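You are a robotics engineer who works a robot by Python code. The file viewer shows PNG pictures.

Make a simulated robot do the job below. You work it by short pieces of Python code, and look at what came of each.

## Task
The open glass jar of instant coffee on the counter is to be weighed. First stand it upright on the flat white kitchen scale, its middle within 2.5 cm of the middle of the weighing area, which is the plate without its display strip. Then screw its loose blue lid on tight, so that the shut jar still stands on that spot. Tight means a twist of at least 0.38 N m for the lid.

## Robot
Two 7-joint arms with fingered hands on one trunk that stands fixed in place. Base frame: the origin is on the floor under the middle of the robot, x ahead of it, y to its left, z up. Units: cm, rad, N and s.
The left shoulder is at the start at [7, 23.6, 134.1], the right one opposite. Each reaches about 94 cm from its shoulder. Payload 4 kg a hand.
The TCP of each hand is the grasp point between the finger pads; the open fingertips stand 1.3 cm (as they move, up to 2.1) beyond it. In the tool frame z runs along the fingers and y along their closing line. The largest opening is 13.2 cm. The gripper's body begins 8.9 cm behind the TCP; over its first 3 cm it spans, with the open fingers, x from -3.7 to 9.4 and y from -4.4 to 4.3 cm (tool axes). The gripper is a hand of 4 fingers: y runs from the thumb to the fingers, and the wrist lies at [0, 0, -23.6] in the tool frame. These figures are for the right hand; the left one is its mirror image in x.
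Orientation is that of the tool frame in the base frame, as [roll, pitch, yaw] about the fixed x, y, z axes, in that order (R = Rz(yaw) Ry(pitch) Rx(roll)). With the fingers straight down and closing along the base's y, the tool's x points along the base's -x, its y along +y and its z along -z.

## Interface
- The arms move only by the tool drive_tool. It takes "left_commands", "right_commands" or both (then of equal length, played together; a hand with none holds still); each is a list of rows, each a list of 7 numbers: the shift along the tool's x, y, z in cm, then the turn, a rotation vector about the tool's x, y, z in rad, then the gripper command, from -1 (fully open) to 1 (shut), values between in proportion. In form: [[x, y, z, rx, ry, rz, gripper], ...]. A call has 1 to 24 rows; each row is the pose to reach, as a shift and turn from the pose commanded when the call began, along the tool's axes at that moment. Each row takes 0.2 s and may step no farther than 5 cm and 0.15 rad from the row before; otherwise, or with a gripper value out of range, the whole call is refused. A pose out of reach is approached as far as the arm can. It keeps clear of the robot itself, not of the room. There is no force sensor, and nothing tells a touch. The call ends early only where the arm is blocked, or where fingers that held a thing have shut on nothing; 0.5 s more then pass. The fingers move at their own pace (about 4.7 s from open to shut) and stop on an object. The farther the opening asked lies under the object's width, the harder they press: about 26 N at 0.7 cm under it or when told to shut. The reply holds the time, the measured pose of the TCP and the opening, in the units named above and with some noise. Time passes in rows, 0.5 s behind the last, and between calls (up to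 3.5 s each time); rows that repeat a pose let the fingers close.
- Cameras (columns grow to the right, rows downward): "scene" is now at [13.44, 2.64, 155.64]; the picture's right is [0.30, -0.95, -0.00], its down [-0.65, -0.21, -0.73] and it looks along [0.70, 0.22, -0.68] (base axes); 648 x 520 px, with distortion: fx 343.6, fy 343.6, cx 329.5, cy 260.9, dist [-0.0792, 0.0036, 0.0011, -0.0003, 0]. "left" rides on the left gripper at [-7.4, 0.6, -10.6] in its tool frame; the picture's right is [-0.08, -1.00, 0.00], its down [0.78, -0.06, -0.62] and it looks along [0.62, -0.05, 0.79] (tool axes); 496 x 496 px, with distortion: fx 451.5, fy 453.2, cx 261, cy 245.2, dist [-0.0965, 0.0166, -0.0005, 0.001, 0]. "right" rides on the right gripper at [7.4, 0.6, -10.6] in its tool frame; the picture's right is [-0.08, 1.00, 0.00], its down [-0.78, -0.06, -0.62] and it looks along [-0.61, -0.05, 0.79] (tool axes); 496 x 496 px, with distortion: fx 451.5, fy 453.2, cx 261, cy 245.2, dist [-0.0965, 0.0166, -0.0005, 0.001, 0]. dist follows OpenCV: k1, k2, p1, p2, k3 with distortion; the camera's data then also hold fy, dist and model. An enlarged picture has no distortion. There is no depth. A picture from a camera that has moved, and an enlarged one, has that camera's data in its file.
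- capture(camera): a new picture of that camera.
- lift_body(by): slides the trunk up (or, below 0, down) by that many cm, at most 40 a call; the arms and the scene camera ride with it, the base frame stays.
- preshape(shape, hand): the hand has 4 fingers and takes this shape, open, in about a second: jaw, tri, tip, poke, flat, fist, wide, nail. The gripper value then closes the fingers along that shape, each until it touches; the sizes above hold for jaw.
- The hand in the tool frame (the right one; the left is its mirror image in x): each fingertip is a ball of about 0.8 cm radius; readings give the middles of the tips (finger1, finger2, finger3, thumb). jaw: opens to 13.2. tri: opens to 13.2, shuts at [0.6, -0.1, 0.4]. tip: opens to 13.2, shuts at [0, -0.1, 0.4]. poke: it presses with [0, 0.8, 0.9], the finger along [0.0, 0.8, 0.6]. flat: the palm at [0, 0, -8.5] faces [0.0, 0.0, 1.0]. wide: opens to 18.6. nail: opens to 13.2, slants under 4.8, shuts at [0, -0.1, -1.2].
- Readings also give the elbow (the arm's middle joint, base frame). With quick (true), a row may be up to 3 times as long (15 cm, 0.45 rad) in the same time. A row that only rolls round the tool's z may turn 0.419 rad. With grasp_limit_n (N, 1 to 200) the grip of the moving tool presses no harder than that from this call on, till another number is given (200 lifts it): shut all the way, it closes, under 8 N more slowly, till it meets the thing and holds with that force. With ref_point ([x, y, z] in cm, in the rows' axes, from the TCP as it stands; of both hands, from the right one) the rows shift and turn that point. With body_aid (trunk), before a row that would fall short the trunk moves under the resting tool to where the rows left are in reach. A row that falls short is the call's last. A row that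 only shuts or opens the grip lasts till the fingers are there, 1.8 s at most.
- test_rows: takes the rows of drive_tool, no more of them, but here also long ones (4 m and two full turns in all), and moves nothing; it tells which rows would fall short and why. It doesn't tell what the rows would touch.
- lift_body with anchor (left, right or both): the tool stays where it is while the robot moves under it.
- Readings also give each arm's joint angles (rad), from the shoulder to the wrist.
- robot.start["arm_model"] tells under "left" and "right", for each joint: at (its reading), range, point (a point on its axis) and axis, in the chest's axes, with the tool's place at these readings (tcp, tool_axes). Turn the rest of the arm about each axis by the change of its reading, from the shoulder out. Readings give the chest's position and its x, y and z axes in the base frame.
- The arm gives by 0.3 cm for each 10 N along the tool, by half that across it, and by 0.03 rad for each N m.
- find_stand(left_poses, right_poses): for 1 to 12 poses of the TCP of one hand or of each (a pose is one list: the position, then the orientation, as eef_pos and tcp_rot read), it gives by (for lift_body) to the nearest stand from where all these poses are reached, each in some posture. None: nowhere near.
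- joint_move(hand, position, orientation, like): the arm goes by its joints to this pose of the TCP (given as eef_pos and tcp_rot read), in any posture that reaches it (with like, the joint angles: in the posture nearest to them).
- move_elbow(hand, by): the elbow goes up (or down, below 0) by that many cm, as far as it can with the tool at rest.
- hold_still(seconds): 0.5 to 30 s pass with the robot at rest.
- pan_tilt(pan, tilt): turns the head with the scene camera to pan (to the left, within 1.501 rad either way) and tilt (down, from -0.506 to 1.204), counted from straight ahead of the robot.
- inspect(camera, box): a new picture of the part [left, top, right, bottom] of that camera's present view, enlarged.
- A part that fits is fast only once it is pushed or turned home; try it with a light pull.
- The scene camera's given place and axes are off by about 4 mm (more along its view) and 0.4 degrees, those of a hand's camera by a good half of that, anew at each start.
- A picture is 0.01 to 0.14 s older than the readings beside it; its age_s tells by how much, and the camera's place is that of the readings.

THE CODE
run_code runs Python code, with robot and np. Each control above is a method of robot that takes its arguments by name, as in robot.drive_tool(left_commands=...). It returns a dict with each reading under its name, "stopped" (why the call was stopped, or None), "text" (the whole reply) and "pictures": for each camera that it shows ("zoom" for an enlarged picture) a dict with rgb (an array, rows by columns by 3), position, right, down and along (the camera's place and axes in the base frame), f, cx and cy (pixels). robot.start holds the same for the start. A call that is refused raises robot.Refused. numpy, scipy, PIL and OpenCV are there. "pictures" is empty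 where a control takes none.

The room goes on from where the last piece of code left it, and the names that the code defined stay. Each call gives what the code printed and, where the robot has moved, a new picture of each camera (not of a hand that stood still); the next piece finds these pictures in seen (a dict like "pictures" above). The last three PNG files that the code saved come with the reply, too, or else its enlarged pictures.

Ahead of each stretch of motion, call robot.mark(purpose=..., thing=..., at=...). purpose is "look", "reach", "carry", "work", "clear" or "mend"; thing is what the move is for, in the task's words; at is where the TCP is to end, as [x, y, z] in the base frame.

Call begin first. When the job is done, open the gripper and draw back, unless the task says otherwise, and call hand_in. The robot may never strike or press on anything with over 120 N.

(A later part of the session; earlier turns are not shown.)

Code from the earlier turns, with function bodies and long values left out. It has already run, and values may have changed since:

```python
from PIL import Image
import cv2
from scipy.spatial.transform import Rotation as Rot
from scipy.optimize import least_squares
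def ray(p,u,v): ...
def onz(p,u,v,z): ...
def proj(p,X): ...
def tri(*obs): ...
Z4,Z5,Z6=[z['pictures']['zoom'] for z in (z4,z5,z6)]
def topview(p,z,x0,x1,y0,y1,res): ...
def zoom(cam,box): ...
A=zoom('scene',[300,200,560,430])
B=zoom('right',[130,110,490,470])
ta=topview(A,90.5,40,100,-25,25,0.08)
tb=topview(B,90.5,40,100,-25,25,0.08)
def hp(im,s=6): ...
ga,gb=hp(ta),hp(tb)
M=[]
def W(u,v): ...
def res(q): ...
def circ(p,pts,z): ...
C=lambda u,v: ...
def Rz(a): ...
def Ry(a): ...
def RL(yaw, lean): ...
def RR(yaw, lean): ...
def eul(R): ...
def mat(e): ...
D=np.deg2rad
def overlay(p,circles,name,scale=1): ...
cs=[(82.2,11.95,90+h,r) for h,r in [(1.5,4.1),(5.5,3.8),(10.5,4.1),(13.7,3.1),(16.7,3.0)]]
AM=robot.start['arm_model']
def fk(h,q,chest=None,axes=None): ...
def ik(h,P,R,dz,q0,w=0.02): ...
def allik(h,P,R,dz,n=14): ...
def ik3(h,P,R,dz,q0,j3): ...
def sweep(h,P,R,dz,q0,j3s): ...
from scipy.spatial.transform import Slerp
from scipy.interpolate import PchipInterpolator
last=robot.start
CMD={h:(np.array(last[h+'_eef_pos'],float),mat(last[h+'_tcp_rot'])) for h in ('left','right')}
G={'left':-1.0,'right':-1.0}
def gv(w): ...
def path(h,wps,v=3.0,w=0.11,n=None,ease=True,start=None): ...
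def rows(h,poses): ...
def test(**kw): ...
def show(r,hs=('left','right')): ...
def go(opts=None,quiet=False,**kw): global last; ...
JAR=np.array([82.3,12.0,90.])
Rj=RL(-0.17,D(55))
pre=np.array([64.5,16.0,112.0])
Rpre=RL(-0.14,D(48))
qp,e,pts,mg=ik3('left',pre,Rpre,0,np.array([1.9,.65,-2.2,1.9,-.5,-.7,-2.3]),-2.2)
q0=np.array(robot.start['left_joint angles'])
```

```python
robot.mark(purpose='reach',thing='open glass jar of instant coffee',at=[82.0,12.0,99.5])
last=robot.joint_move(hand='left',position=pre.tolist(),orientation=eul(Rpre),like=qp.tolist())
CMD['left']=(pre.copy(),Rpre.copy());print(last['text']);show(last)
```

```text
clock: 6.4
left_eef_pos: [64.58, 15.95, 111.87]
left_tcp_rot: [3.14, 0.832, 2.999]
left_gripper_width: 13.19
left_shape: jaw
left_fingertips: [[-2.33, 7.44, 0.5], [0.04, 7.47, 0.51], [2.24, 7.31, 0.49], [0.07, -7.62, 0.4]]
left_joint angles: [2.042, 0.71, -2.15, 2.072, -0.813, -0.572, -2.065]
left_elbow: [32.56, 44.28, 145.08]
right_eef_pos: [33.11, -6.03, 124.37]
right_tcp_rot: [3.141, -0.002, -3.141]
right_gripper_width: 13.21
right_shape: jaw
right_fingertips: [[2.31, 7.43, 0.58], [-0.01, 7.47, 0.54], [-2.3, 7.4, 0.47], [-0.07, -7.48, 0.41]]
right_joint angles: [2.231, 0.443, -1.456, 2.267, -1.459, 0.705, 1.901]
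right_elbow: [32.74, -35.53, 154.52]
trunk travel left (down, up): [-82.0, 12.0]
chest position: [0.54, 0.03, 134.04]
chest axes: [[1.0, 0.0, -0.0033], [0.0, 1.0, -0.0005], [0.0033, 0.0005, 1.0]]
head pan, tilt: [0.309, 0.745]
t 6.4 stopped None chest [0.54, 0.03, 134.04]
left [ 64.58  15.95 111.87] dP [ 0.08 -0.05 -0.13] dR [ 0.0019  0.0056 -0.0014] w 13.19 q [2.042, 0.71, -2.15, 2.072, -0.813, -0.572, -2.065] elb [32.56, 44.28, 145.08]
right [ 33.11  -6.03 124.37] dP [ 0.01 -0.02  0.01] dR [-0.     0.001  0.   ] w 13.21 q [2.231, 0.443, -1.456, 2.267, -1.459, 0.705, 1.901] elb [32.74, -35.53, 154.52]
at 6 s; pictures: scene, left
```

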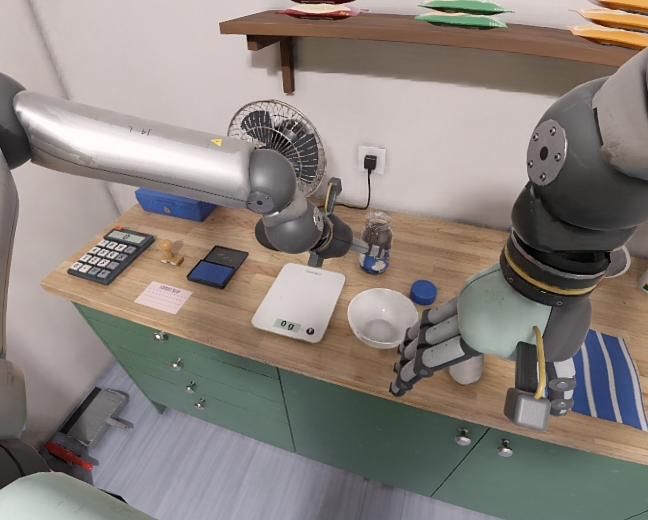

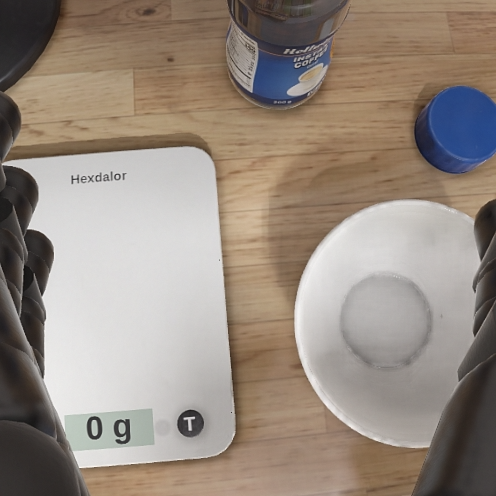

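```python
L1=seen['left'];S1=seen['scene']
LS=zoom('left',[0,130,350,480]); SS=zoom('scene',[240,250,360,350]); LJ=zoom('left',[210,0,370,160]); LL=zoom('left',[396,75,496,175])
tl=topview(L1,90.5,40,100,-25,25,0.08)
Image.fromarray(np.hstack([ta,tb,tl])).save('tv.png')
Image.fromarray(np.hstack([topview(SS,91.5,50,80,14,38,0.04),topview(LS,91.5,50,80,14,38,0.04)])).save('tv2.png')
Image.fromarray(np.hstack([overlay(LJ,cs,None),overlay(LL,[(75.8,-2.2,90,3.28),(75.8,-2.2,92.7,3.17)],None)])).save('o1.png')
```

```text
at 6 s; pictures: tv.png, tv2.png, o1.png
```

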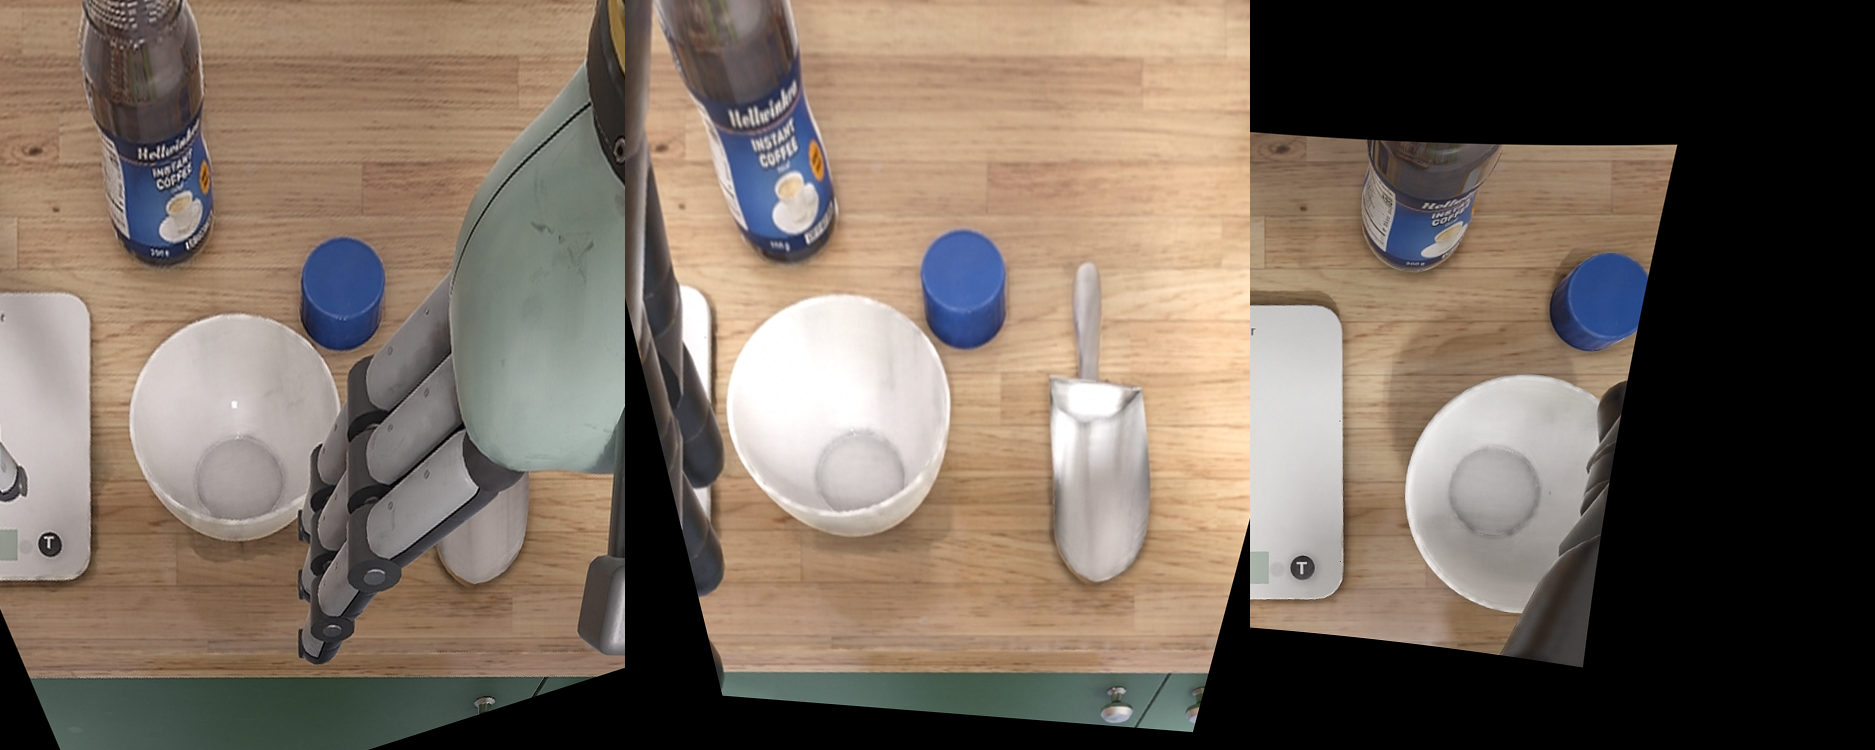

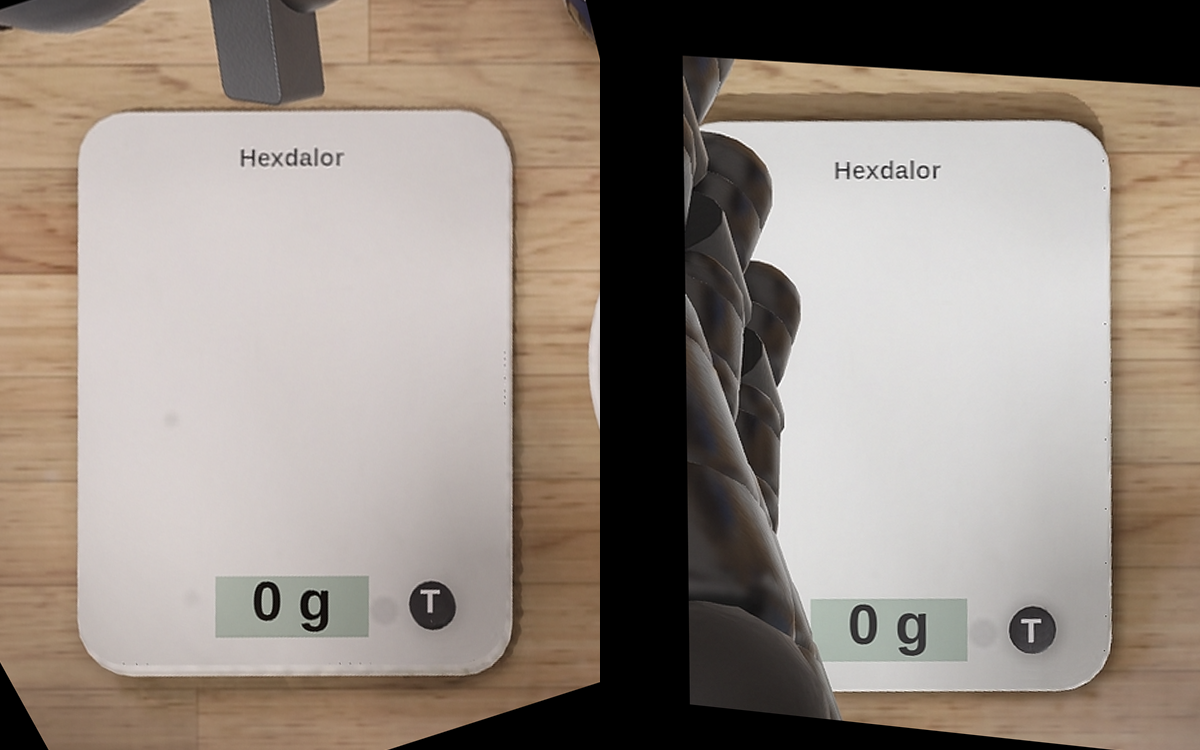

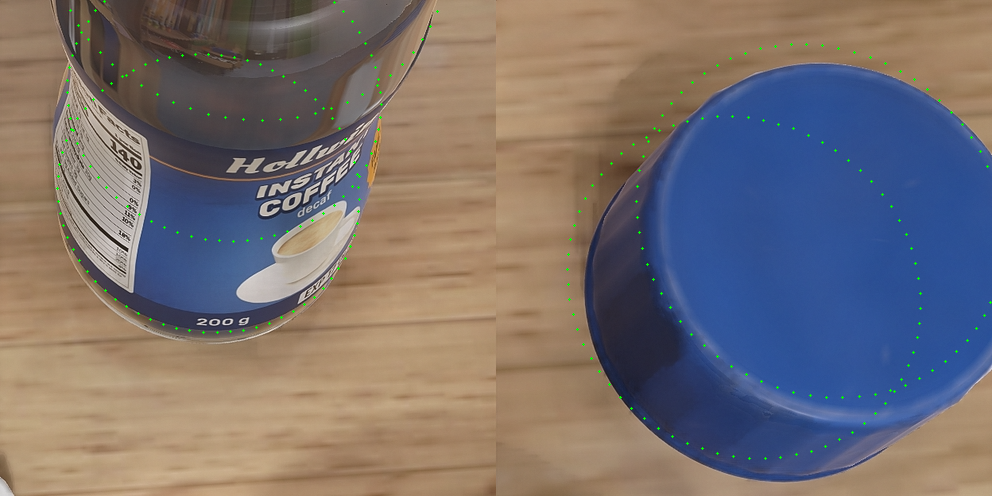

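```python
gl=hp(tl)
def match(g1,g2,u,v,h=22,s=12):
    T=g1[v-h:v+h,u-h:u+h];u0=max(0,u-h-s)
    I=g2[v-h-s:v+h+s,u0:u+h+s]
    r=cv2.matchTemplate(I,T,cv2.TM_CCOEFF_NORMED);_,mx,_,l=cv2.minMaxLoc(r)
    dx=dy=0
    if 0<l[0]<r.shape[1]-1 and 0<l[1]<r.shape[0]-1:
        a,b,c=r[l[1],l[0]-1:l[0]+2];dx=(a-c)/(2*(a-2*b+c));a,b,c=r[l[1]-1:l[1]+2,l[0]];dy=(a-c)/(2*(a-2*b+c))
    return mx,u0+l[0]+h+dx,v+l[1]-s+dy
PAIRS=[('S',W(u,v),'R',W(u2,v2),0) for u,v,u2,v2 in M]
for (u,v) in [(36,162),(60,200),(36,240),(80,260),(270,175),(330,175),(370,190),(260,230),(260,275),(200,290),(130,300),(120,600),(175,612),(115,540)]:
    for nm,g in (('S',ga),('R',gb)):
        if nm=='R' and u<100: continue
        m=match(g,gl,u,v)
        if m[0]>0.65: PAIRS.append((nm,W(u,v),'L',W(m[1],m[2]),0))
W2=lambda u,v:np.array([80-v*.04,38-u*.04,91.5])
PAIRS+=[('S',W2(292,158),'L',W2(287.5,170.5),1),('S',W2(432,605),'L',W2(432,630),1),('S',W2(216,577),'L',W2(211,599),1),('S',W2(369,637),'L',W2(367,661),1)]
O={'S':A['position'],'R':B['position'],'L':L1['position']};IDX={'S':2,'R':8,'L':14}
def hit(q,c,X,z):
    i=IDX[c];d=Rot.from_rotvec(q[i:i+3]).apply(X-O[c]);o=O[c]+q[i+3:i+6];return o+d*(z-o[2])/d[2]
def res(q):
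    out=[]
    for a,Xa,b,Xb,k in PAIRS:
        e=hit(q,a,Xa,q[k])-hit(q,b,Xb,q[k]);out+=[e[0]/.05,e[1]/(.1 if k==0 else .05)]
    return np.r_[out,q[2:5]/.005,q[5:8]/.35,q[8:11]/.003,q[11:14]/.2,q[14:17]/.003,q[17:20]/.2]
f=least_squares(res,np.r_[90.5,92,np.zeros(18)],loss='soft_l1');Q=f.x
print(len(PAIRS),Q.round(4),np.sqrt(np.diag(np.linalg.inv(f.jac.T@f.jac)))[:2])
def corr(p,c):
    i=IDX[c];R=Rot.from_rotvec(Q[i:i+3]).as_matrix();p=dict(p)
    p['position']=p['position']+Q[i+3:i+6]
    for k in('right','down','along'):p[k]=R@p[k]
    return p
zc,zs=Q[:2]
print('lid bottom',circ(corr(Z4,'S'),[(176,278),(188,325),(240,378),(335,405),(410,391),(457,345)],zc), circ(corr(Z5,'R'),[(89,205),(115,145),(180,104),(245,92),(330,108),(385,155)],zc),circ(corr(LL,'L'),[(104,220),(89,290),(106,370),(170,450),(270,481),(350,468)],zc))
for h in (2.5,2.7,2.9):
    print('lid top',h,circ(corr(Z4,'S'),[(196,200),(230,147),(310,126),(400,148),(460,200),(477,255)],zc+h),circ(corr(LL,'L'),[(222,92),(270,70),(320,63),(400,76),(480,130)],zc+h))
print('jar',circ(corr(Z6,'S'),[(192,440),(215,468),(250,485),(290,490),(335,480),(368,455)],zc+0.6),circ(corr(LJ,'L'),[(55,190),(66,255),(110,312),(200,342),(280,322),(340,265)],zc+.9))
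for h in (16.4,16.7,17):print('mouth',h,circ(corr(Z6,'S'),[(238,112),(262,80),(315,68),(370,82),(398,120),(375,152),(320,162),(262,147)],zc+h))
print('scale',[hit(Q,'S',W2(u,v),zs).round(2) for u,v in [(78,400),(510,400),(292,111),(292,667),(292,577),(292,637)]])
print('label',tri((corr(Z6,'S'),262,463),(corr(LJ,'L'),223,322)),tri((corr(Z6,'S'),319,391),(corr(LJ,'L'),316,207)))
```

```text
37 [ 9.09298e+01  9.27745e+01  2.70000e-03 -1.00000e-03  4.00000e-04
  2.93100e-01 -1.50000e-02 -1.67700e-01 -1.70000e-03 -3.00000e-04
  4.10000e-03 -1.34700e-01  6.39000e-02  3.20700e-01  2.00000e-04
 -1.40000e-03 -2.20000e-03  3.91000e-02 -5.83000e-02 -1.50600e-01] [0.3603439  0.34877033]
lid bottom (array([75.06, -2.06,  3.25]), np.float64(0.04)) (array([75.12, -1.97,  3.22]), np.float64(0.02)) (array([74.95, -1.91,  3.18]), np.float64(0.05))
lid top 2.5 (array([75.05, -2.03,  3.15]), np.float64(0.02)) (array([74.92, -2.03,  3.28]), np.float64(0.01))
lid top 2.7 (array([74.86, -2.01,  3.14]), np.float64(0.02)) (array([74.84, -1.91,  3.26]), np.float64(0.01))
lid top 2.9 (array([74.66, -2.  ,  3.13]), np.float64(0.02)) (array([74.75, -1.79,  3.24]), np.float64(0.01))
jar (array([81.55, 12.01,  3.9 ]), np.float64(0.05)) (array([81.64, 12.12,  3.97]), np.float64(0.07))
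mouth 16.4 (array([81.63, 11.95,  2.98]), np.float64(0.06))
mouth 16.7 (array([81.21, 11.89,  2.96]), np.float64(0.06))
mouth 17 (array([80.79, 11.83,  2.94]), np.float64(0.06))
scale [array([63.31, 34.4 , 92.77]), array([63.29, 17.46, 92.77]), array([74.63, 26.01, 92.77]), array([52.83, 26.  , 92.77]), array([56.36, 26.  , 92.77]), array([54.01, 26.  , 92.77])]
label (array([77.762536  , 12.04404838, 92.77020268]), [0.02, 0.02]) (array([78.52474997, 10.22683637, 96.5605734 ]), [0.01, 0.01])
at 6 s; pictures: none, as the robot has not moved
```

```python
JAR=np.array([81.6,12.05,90.9]);Rj=RL(-0.17,D(55))
gp=JAR+[0,0,8.8]-0.9*Rj[:,2]+0.1*Rj[:,1]
p=path('left',[(gp-7.5*Rj[:,2],Rj,gv(11.5)),(gp,Rj,gv(10.6))],v=2.2)
p+= [(gp,Rj,gv(6.5))]
r=test(left=p);print(len(p),gp)
if 'short' not in r['text'].split('\n')[0] or 'no row' in r['text']:
    robot.mark(purpose='reach',thing='open glass jar of instant coffee',at=gp.tolist())
    r=go(left=p,opts=dict(grasp_limit_n=22));print(r['left_fingertips'])
```

```text
every row is in reach
left fingertips at the last pose, as now bent (base frame): [[83.8, 19.3, 101.8], [82.5, 19.5, 99.9], [81.2, 19.7, 98.0], [79.9, 4.7, 100.0]]
13 [ 80.89030884  12.27328594 100.21621879]
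t 10.9 stopped None chest [0.48, 0.0, 133.97]
left [ 80.88  12.05 100.34] dP [-0.01 -0.22  0.12] dR [-0.0044  0.0037 -0.0036] w 6.84 q [1.632, 0.424, -2.178, 1.363, -0.293, -0.503, -2.473] elb [39.93, 35.37, 134.12]
[[-2.33, 4.22, 0.46], [0.01, 4.42, 0.45], [2.32, 3.62, 0.54], [-0.04, -4.63, 0.43]]
at 11 s; pictures: scene, left
```

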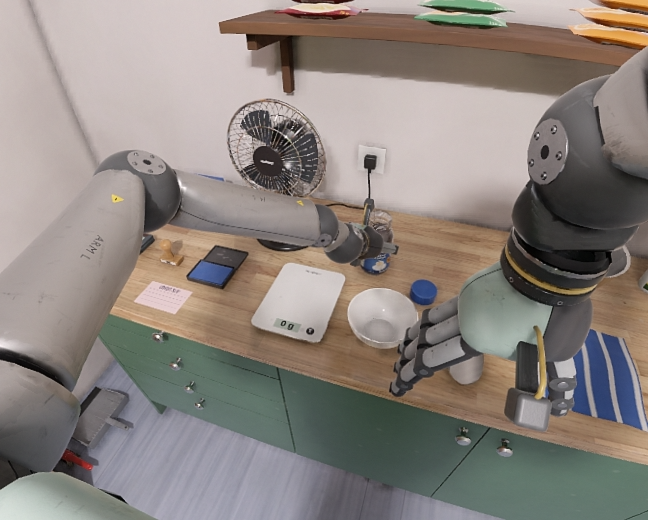

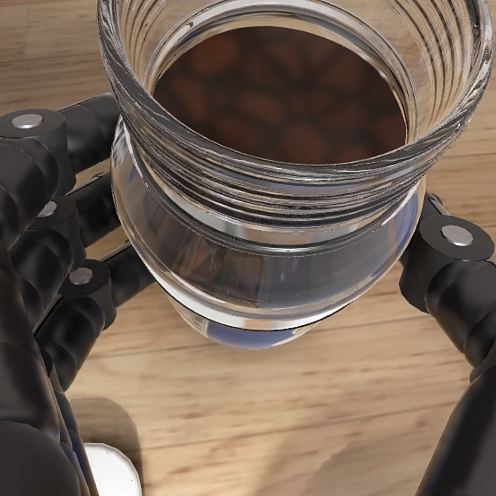

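```python
def jarc(x,y,z): return [(x,y,z+h,r) for h,r in [(1.2,4.0),(10.3,4.05),(16.4,2.98)]]
a=corr(zoom('scene',[345,200,415,280]),'S');b=corr(zoom('right',[340,320,490,470]),'R')
overlay(a,jarc(*JAR),'o1.png');overlay(b,jarc(*JAR),'o2.png')
L2=seen['left'];overlay(L2,jarc(*JAR),'o3.png',2)
for h in (16.1,16.4,16.7):print(circ(L2,[(100,10),(108,70),(150,128),(220,165),(300,177),(380,163),(450,122),(490,70)],90.9+h))
```

```text
(array([82.18, 11.86,  3.11]), np.float64(0.09))
(array([81.88, 11.95,  2.93]), np.float64(0.08))
(array([81.57, 12.04,  2.76]), np.float64(0.08))
at 11 s; pictures: o1.png, o2.png, o3.png
```

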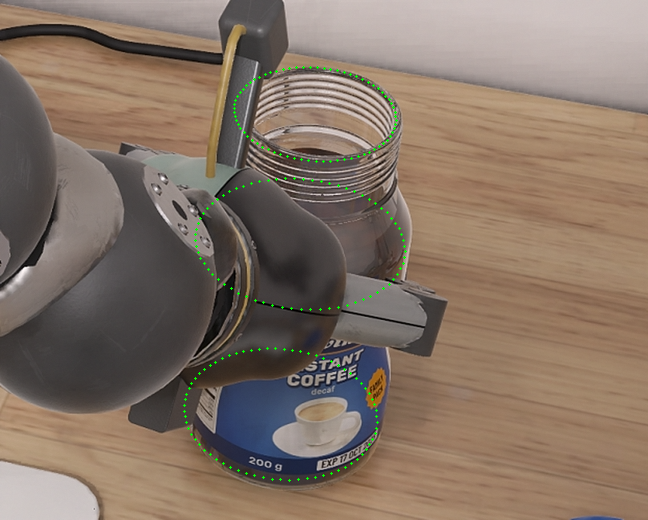

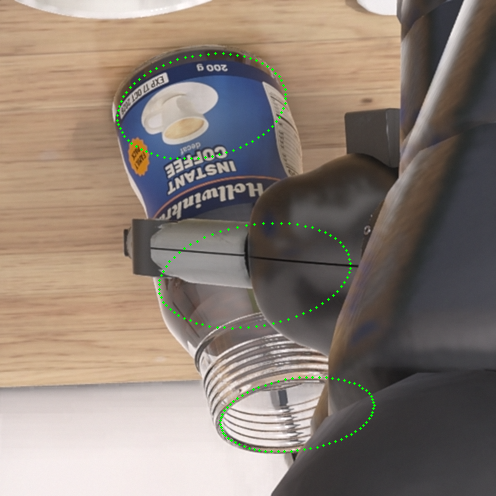

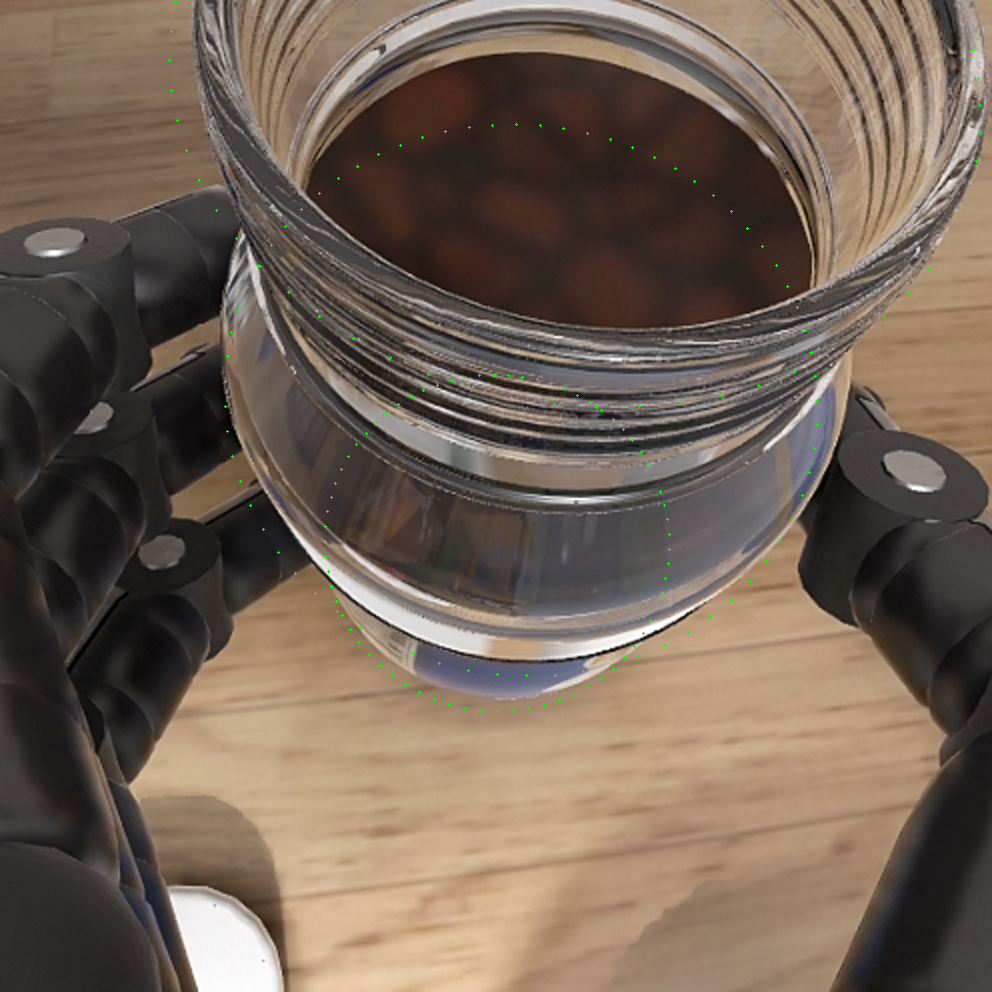

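```python
Pm=np.array(last['left_eef_pos']);off=Rj.T@(np.array([81.75,11.9,90.9])-Pm)
SPOT=np.array([66.1,25.95,92.77]);Rs=RL(-0.10,D(55))
tp=SPOT-Rs@off;print(tp)
G['left']=gv(5.5)
p=path('left',[(gp+[-0.3,0.3,3.0],Rj,gv(5.5)),((gp+tp)/2+[0,0,5.2],RL(-0.135,D(55)),gv(5.5)),(tp+[0.3,-0.3,3.0],Rs,gv(5.5)),(tp+[0,0,1.0],Rs,gv(5.5))],v=1.9)
r=test(left=p);print(len(p))
if r['text'].startswith('every'):
    robot.mark(purpose='carry',thing='open glass jar of instant coffee',at=tp.tolist())
    r=go(left=p);print(r['left_fingertips'])
    a=corr(zoom('scene',[245,210,375,350]),'S');overlay(a,jarc(*(SPOT+[0,0,1])),'o1.png')
```

```text
[ 65.2216392   26.03878237 102.21      ]
every row is in reach
left fingertips at the last pose, as now bent (base frame): [[67.4, 30.1, 104.8], [66.1, 30.4, 102.9], [64.7, 29.7, 101.0], [65.1, 21.4, 103.0]]
17
t 14.7 stopped None chest [0.48, 0.16, 134.1]
left [ 65.18  26.08 103.31] dP [-0.04  0.04  0.1 ] dR [-0.0017  0.0041 -0.0035] w 6.83 q [1.772, 1.028, -2.253, 2.039, -0.227, -0.742, -2.695] elb [26.87, 51.79, 136.38]
[[-2.33, 4.22, 0.46], [-0.03, 4.35, 0.49], [2.32, 3.62, 0.54], [-0.04, -4.63, 0.43]]
at 15 s; pictures: scene, left, o1.png
```

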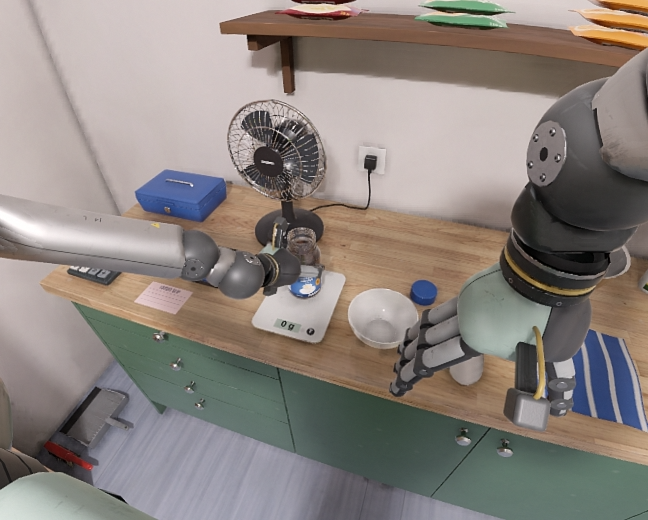

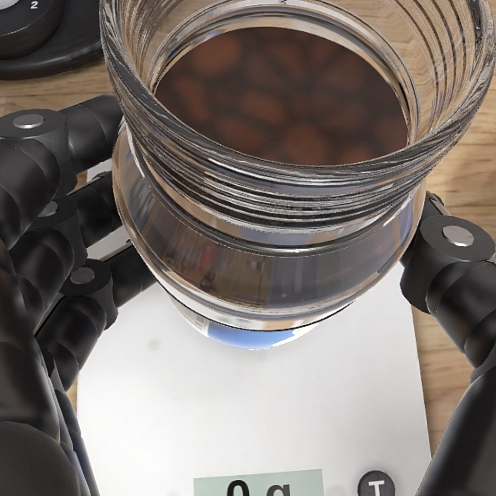

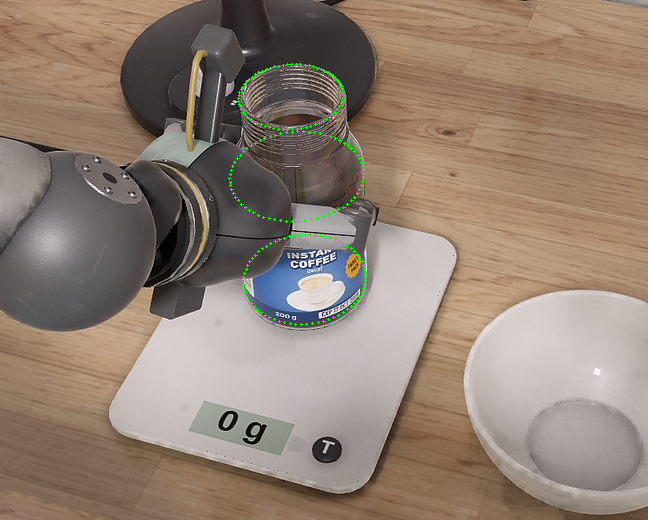

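```python
r=go(left=path('left',[(tp+[0,0,-0.2],Rs,gv(5.5))],n=4))
a=corr(zoom('scene',[245,210,375,350]),'S');overlay(a,jarc(*SPOT),'o1.png');
```

```text
t 15.8 stopped None chest [0.45, 0.15, 134.1]
left [ 65.24  26.15 102.13] dP [0.02 0.11 0.12] dR [-0.0031  0.0012 -0.0052] w 6.83 q [1.74, 1.018, -2.264, 2.018, -0.173, -0.744, -2.724] elb [27.36, 51.74, 135.59]
at 16 s; pictures: scene, left, o1.png
```

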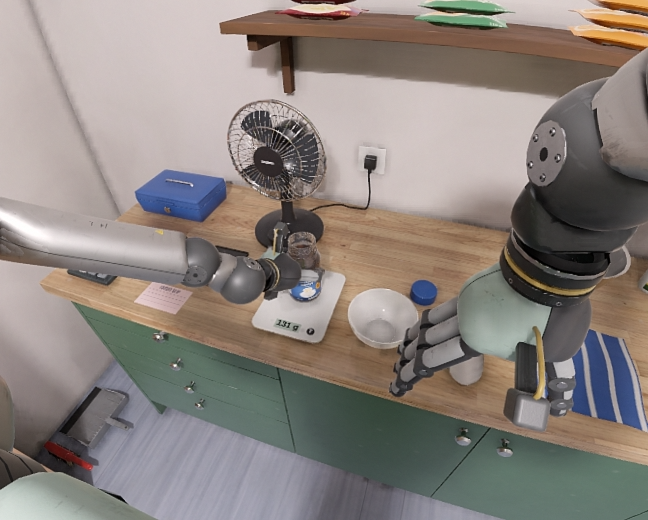

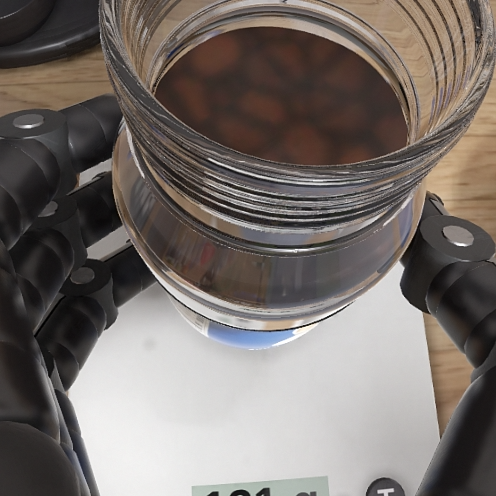

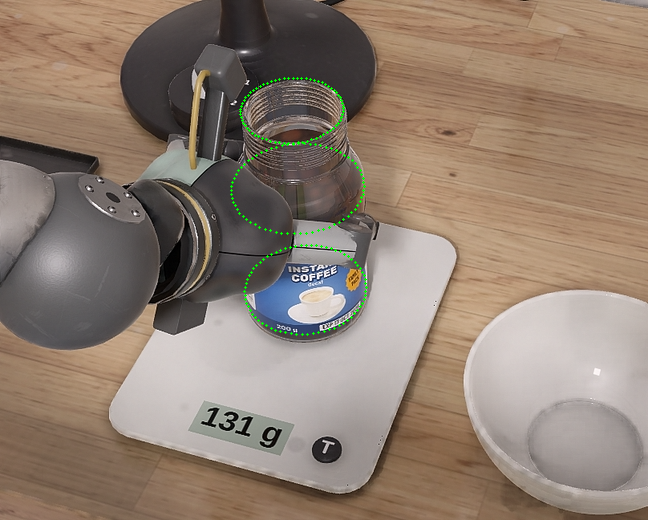

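```python
LID=np.array([75.0,-1.95,90.9])
for lean in (12,13,14,15,16):
    R=RL(-0.36,D(lean));P=LID+[0,0,1.55]-0.47*R[:,2]
    print(lean,robot.find_stand(left_poses=[P.tolist()+eul(R)])['text']);sweep('left',P,R,-18.5,[1.9,-.23,-2.42,.65,-.88,.73,-2.34],[-2.53,-2.4])
t0=tp+[0,0,-0.3]
p1=[(t0,Rs,gv(5.5)),(t0,Rs,gv(10.5))]
sv=dict(G);G['left']=gv(10.5)
over=np.array([71.0,-0.4,120.5]);Rov=RL(-0.36,D(30))
p2=path('left',[(np.array([62.0,26.3,109.5]),RL(-0.10,D(53)),gv(11)),(np.array([61.3,23.5,115.2]),RL(-0.12,D(48)),gv(11)),(np.array([65,12,119.3]),RL(-0.24,D(39)),gv(10.2)),(over,Rov,gv(9.5))],v=3.0,start=(t0,Rs))
G.update(sv)
print(len(p2));r=test(left=p1+p2)
if r['text'].startswith('every'):
    robot.mark(purpose='clear',thing='open glass jar of instant coffee',at=[61.3,23.5,115.2])
    go(left=p1)
    robot.mark(purpose='reach',thing='loose blue lid',at=[74.9,-1.9,92.9])
    go(left=p2)
    a=corr(zoom('scene',[245,210,375,350]),'S');overlay(a,jarc(*SPOT),'o1.png')
```

```text
12 by: None
    [ 1.82 -0.33 -2.53  0.43 -0.96  0.92 -2.44] err 0.27 elb [ 39.  11. 121.] margin 0.04
    [ 1.8  -0.31 -2.4   0.41 -1.08  0.81 -2.55] err 0.8 elb [ 39.  11. 121.] margin 0.09
13 by: -20.0
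    [ 1.86 -0.3  -2.53  0.54 -0.88  0.88 -2.35] err 0.0 elb [ 39.  12. 123.] margin 0.04
    [ 1.8  -0.31 -2.4   0.41 -1.08  0.8  -2.55] err 0.42 elb [ 39.  11. 121.] margin 0.09
14 by: -10.0
    [ 1.91 -0.26 -2.53  0.66 -0.79  0.83 -2.25] err 0.0 elb [ 39.  13. 124.] margin 0.04
    [ 1.8  -0.31 -2.4   0.41 -1.07  0.8  -2.55] err 0.04 elb [ 39.  11. 121.] margin 0.09
15 by: -10.0
    [ 1.94 -0.23 -2.53  0.74 -0.74  0.8  -2.2 ] err 0.0 elb [ 39.  14. 125.] margin 0.04
    [ 1.87 -0.24 -2.4   0.61 -0.94  0.74 -2.39] err 0.0 elb [ 39.  13. 123.] margin 0.16
16 by: -10.0
    [ 1.96 -0.22 -2.53  0.8  -0.7   0.76 -2.16] err 0.0 elb [ 39.  14. 126.] margin 0.04
    [ 1.91 -0.21 -2.4   0.7  -0.88  0.7  -2.33] err 0.0 elb [ 39.  14. 125.] margin 0.17
17
every row is in reach
left fingertips at the last pose, as now bent (base frame): [[74.6, 2.7, 121.2], [72.8, 3.5, 120.1], [70.6, 3.6, 118.9], [69.6, -4.8, 120.2]]
t 17.6 stopped None chest [0.44, 0.02, 134.02]
left [ 65.3   26.15 101.86] dP [ 0.08  0.11 -0.05] dR [-0.002   0.0011 -0.0045] w 10.45 q [1.735, 1.014, -2.264, 2.012, -0.168, -0.745, -2.728] elb [27.26, 51.91, 135.49]
t 22.0 stopped None chest [0.5, -0.1, 134.09]
left [ 71.09  -0.29 120.36] dP [ 0.09  0.11 -0.14] dR [0.0014 0.0023 0.0037] w 9.48 q [2.065, 0.192, -1.95, 1.346, -1.035, 0.147, -2.265] elb [38.09, 27.38, 149.46]
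at 22 s; pictures: scene, left, o1.png
```

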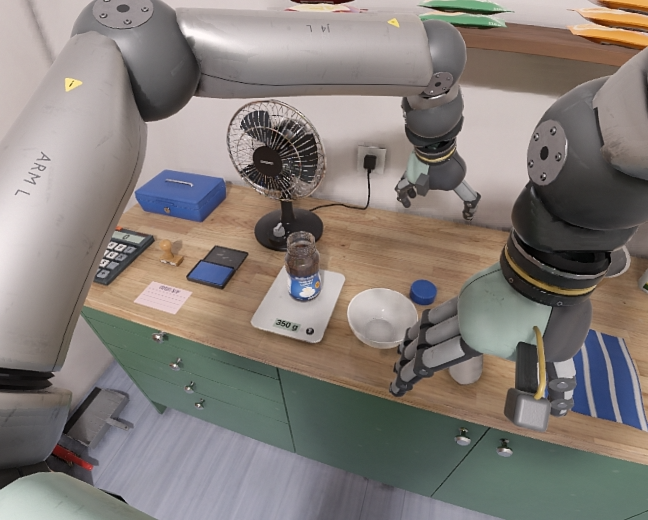

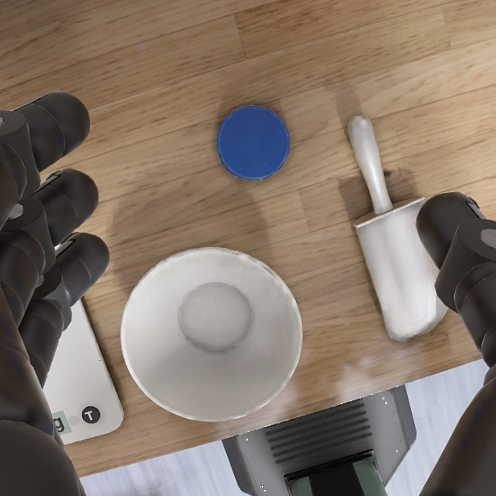

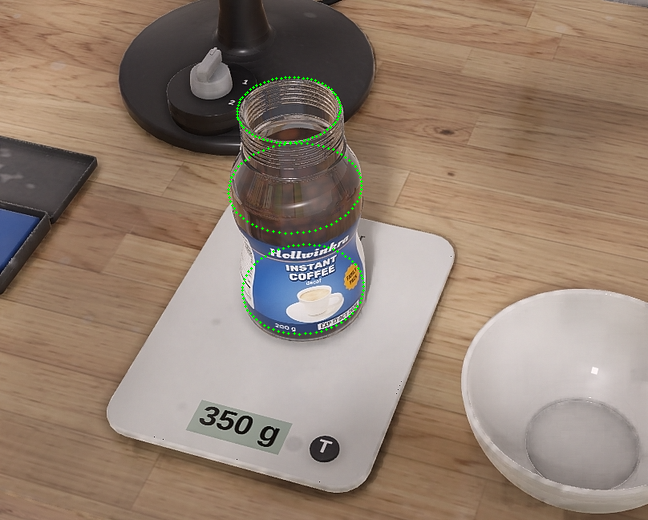

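```python
L3=seen['left'];SJ=zoom('scene',[268,222,338,310]);LL3=zoom('left',[204,92,304,192])
def lidfit(p,z,thr=25):
    im=p['rgb'].astype(int);m=((im[...,2]-im[...,0])>thr).astype(np.uint8)
    c=max(cv2.findContours(m,cv2.RETR_EXTERNAL,cv2.CHAIN_APPROX_NONE)[0],key=cv2.contourArea)[::10,0]
    return circ(p,c,z)
print(lidfit(LL3,93.2),lidfit(LL3,91.0))
t3=topview(L3,90.5,40,100,-25,25,0.08);g3=hp(t3)
for (u,v) in [(270,175),(330,175),(370,190),(260,230),(260,275),(200,290),(130,300),(120,600),(175,612),(115,540)]:
    m=match(g3,gl,u,v)
    if m[0]>.6: print((u,v),round(m[0],2),tri((L3,*proj(L3,W(u,v))[0]),(L1,*proj(L1,W(m[1],m[2]))[0])))
print('T',tri((L3,91,414.5),(L1,190.5,423.5)))
for dz in (-10,-12):
  for lean in (14,15,16):
    R=RL(-0.36,D(lean));P=LID+[0,0,1.55]-0.47*R[:,2]
    print(dz,lean);sweep('left',P,R,dz,[1.9,-.23,-2.42,.65,-.88,.73,-2.34],[-2.5,-2.3])
  print('screw');sweep('left',[66.1,26,108.4],RL(0,0),dz,[2,.3,-2.5,1.2,-.7,.6,-2.2],[-2.5,-2.3])
```

```text
(array([75.04, -1.82,  3.19]), np.float64(0.04)) (array([75.2 , -1.91,  3.37]), np.float64(0.04))
(330, 175) 0.65 (array([85.70895938, -1.41965357, 91.23010756]), [0.07, 0.07])
(370, 190) 0.96 (array([84.56825567, -4.55391398, 91.17598843]), [0.04, 0.04])
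(260, 230) 0.98 (array([81.41754919,  4.10141294, 91.15899104]), [0.05, 0.05])
(260, 275) 0.98 (array([77.88138729,  4.10871994, 91.12899751]), [0.05, 0.05])
(200, 290) 0.84 (array([76.67025878,  8.80397365, 91.2025352 ]), [0.07, 0.07])
T (array([55.1504712 , 20.57735251, 92.88876198]), [0.08, 0.08])
-10 14
    [ 1.74 -0.26 -2.5   0.59 -0.79  0.71 -2.3 ] err 0.0 elb [ 40.  13. 127.] margin 0.07
    [ 1.63 -0.31 -2.3   0.34 -1.06  0.62 -2.61] err 0.22 elb [ 39.  11. 124.] margin 0.09
-10 15
    [ 1.77 -0.24 -2.5   0.67 -0.75  0.67 -2.25] err 0.0 elb [ 40.  14. 128.] margin 0.07
    [ 1.68 -0.26 -2.3   0.48 -0.99  0.58 -2.52] err 0.0 elb [ 40.  12. 126.] margin 0.14
-10 16
    [ 1.79 -0.22 -2.5   0.74 -0.71  0.63 -2.21] err 0.0 elb [ 40.  14. 129.] margin 0.07
    [ 1.72 -0.21 -2.3   0.6  -0.93  0.54 -2.45] err 0.0 elb [ 40.  14. 127.] margin 0.19
screw
    [ 2.19  0.27 -2.5   1.11 -1.18  0.85 -2.42] err 0.0 elb [ 36.  31. 142.] margin 0.07
    [ 2.1   0.31 -2.3   1.01 -1.4   0.71 -2.57] err 0.0 elb [ 37.  32. 140.] margin 0.07
-12 14
    [ 1.78 -0.26 -2.5   0.62 -0.8   0.73 -2.29] err 0.0 elb [ 40.  13. 127.] margin 0.07
    [ 1.67 -0.31 -2.3   0.35 -1.08  0.64 -2.61] err 0.19 elb [ 39.  11. 123.] margin 0.09
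-12 15
    [ 1.81 -0.23 -2.5   0.7  -0.75  0.69 -2.24] err 0.0 elb [ 40.  14. 128.] margin 0.07
    [ 1.72 -0.25 -2.3   0.51 -1.    0.6  -2.51] err 0.0 elb [ 40.  13. 125.] margin 0.15
-12 16
    [ 1.83 -0.21 -2.5   0.76 -0.71  0.65 -2.2 ] err 0.0 elb [ 40.  14. 128.] margin 0.07
    [ 1.76 -0.21 -2.3   0.62 -0.94  0.56 -2.44] err 0.0 elb [ 40.  14. 126.] margin 0.19
screw
    [ 2.21  0.25 -2.5   1.06 -1.24  0.88 -2.48] err 0.0 elb [ 36.  30. 140.] margin 0.07
    [ 2.12  0.29 -2.3   0.95 -1.46  0.74 -2.63] err 0.0 elb [ 37.  31. 138.] margin 0.01
at 22 s; pictures: 073_zoom.png, 074_zoom.png
```

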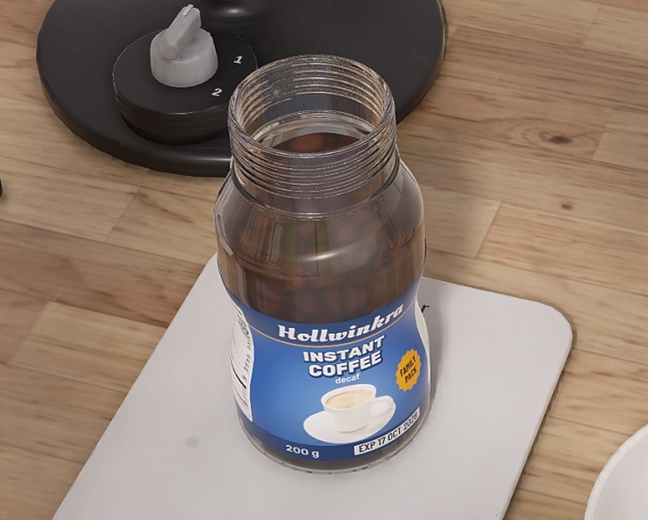

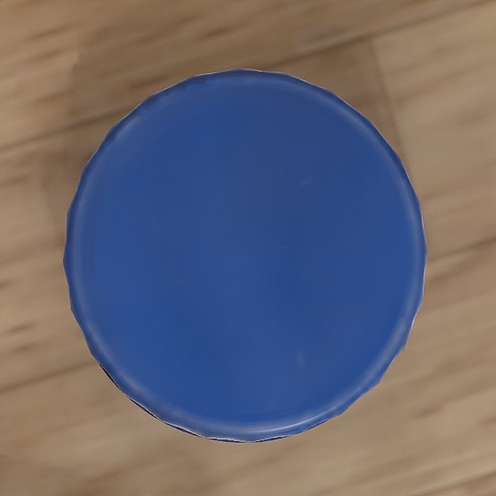

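```python
last=robot.lift_body(by=-10)
for h in CMD: CMD[h]=(CMD[h][0]+[0,0,-10],CMD[h][1])
show(last)
LID=np.array([75.0,-1.88,91.0])
for lean in (14,15,16,17,18):
    Rl=RL(-0.36,D(lean));gl_=LID+[0,0,1.55]-0.47*Rl[:,2]+0.1*Rl[:,1]
    p=path('left',[(gl_-3.5*Rl[:,2],Rl,gv(8.6))],v=2.2)
    r=test(left=p+[(gl_,Rl,gv(8.6))])
    if r['text'].startswith('every'): break
print(lean,gl_)
if r['text'].startswith('every'):
    r=go(left=p);print(r['left_fingertips'])
```

```text
t 23.8 stopped None chest [0.44, -0.08, 124.05]
left [ 71.06  -0.37 110.51] dP [0.06 0.03 0.01] dR [-0.0003  0.0007  0.0021] w 9.48 q [2.066, 0.192, -1.951, 1.347, -1.033, 0.147, -2.265] elb [38.15, 27.16, 139.48]
right [ 32.92  -6.28 114.3 ] dP [-0.18 -0.27 -0.06] dR [ 0.002  0.    -0.   ] w 13.21 q [2.231, 0.443, -1.456, 2.269, -1.457, 0.705, 1.904] elb [32.48, -35.79, 144.52]
every row is in reach
left fingertips at the last pose, as now bent (base frame): [[79.1, 2.6, 92.8], [77.0, 3.5, 92.4], [74.9, 4.2, 91.8], [73.0, -7.0, 92.6]]
14 [74.92881287 -1.74635558 93.00603899]
t 26.5 stopped None chest [0.46, -0.17, 124.1]
left [74.06 -1.41 96.28] dP [-0.08  0.04 -0.12] dR [0.001  0.0011 0.0016] w 8.62 q [1.784, -0.187, -2.222, 0.644, -1.049, 0.536, -2.505] elb [40.39, 14.57, 129.2]
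[[-2.3, 5.08, 0.44], [-0.06, 5.12, 0.5], [2.31, 5.09, 0.47], [0.02, -5.33, 0.43]]
at 27 s; pictures: scene, right, left
```

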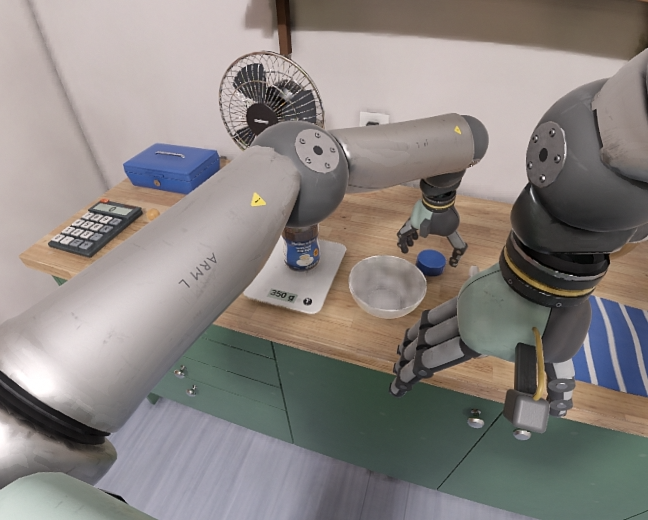

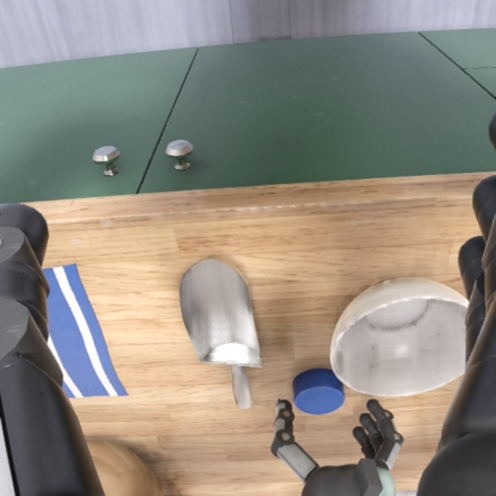

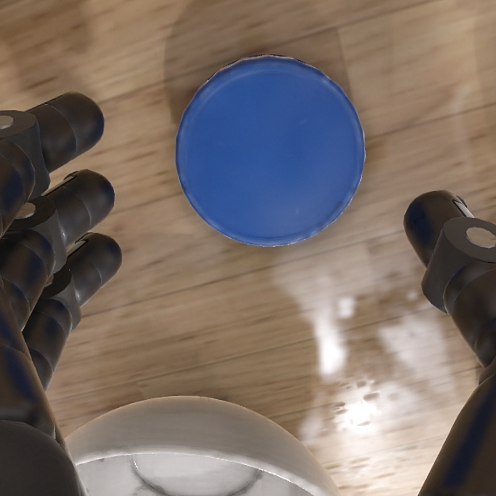

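```python
L4=seen['left']
for z in (93.0,93.3,93.6):print(z,lidfit(L4,z),lidfit(LL3,z))
def tips(r,h): return np.array(r[h+'_eef_pos'])+np.array(r[h+'_fingertips'])@mat(r[h+'_tcp_rot']).T
def ovtips(p,T,im,scale):
    for X in T:
        d=X-p['position'];n=d/np.linalg.norm(d);a=np.cross(n,[0.3,0.5,0.8]);a/=np.linalg.norm(a);b=np.cross(n,a)
        t=np.linspace(0,6.283,30)
        for u,v in (proj(p,X+0.8*(np.outer(np.cos(t),a)+np.outer(np.sin(t),b)))+.5)*scale-.5: cv2.circle(im,(int(round(u)),int(round(v))),1,(255,0,0),-1)
    return im
lc=[(75,-1.88,91,3.22),(75,-1.88,93.5,3.15)]
Image.fromarray(ovtips(L4,tips(last,'left'),overlay(L4,lc,None,2),2)).save('o1.png')
b=zoom('right',[260,340,410,490]);Image.fromarray(ovtips(b,tips(last,'left'),overlay(b,lc,None,2),2)).save('o2.png')
a=zoom('scene',[385,205,485,285]);Image.fromarray(ovtips(a,tips(last,'left'),overlay(a,lc,None,1.5),1.5)).save('o3.png')
```

```text
93.0 (array([74.88, -1.89,  3.28]), np.float64(0.04)) (array([75.06, -1.82,  3.21]), np.float64(0.04))
93.3 (array([74.95, -1.9 ,  3.22]), np.float64(0.04)) (array([75.04, -1.81,  3.19]), np.float64(0.04))
93.6 (array([75.02, -1.91,  3.15]), np.float64(0.04)) (array([75.01, -1.8 ,  3.16]), np.float64(0.04))
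at 27 s; pictures: o1.png, o2.png, o3.png
```

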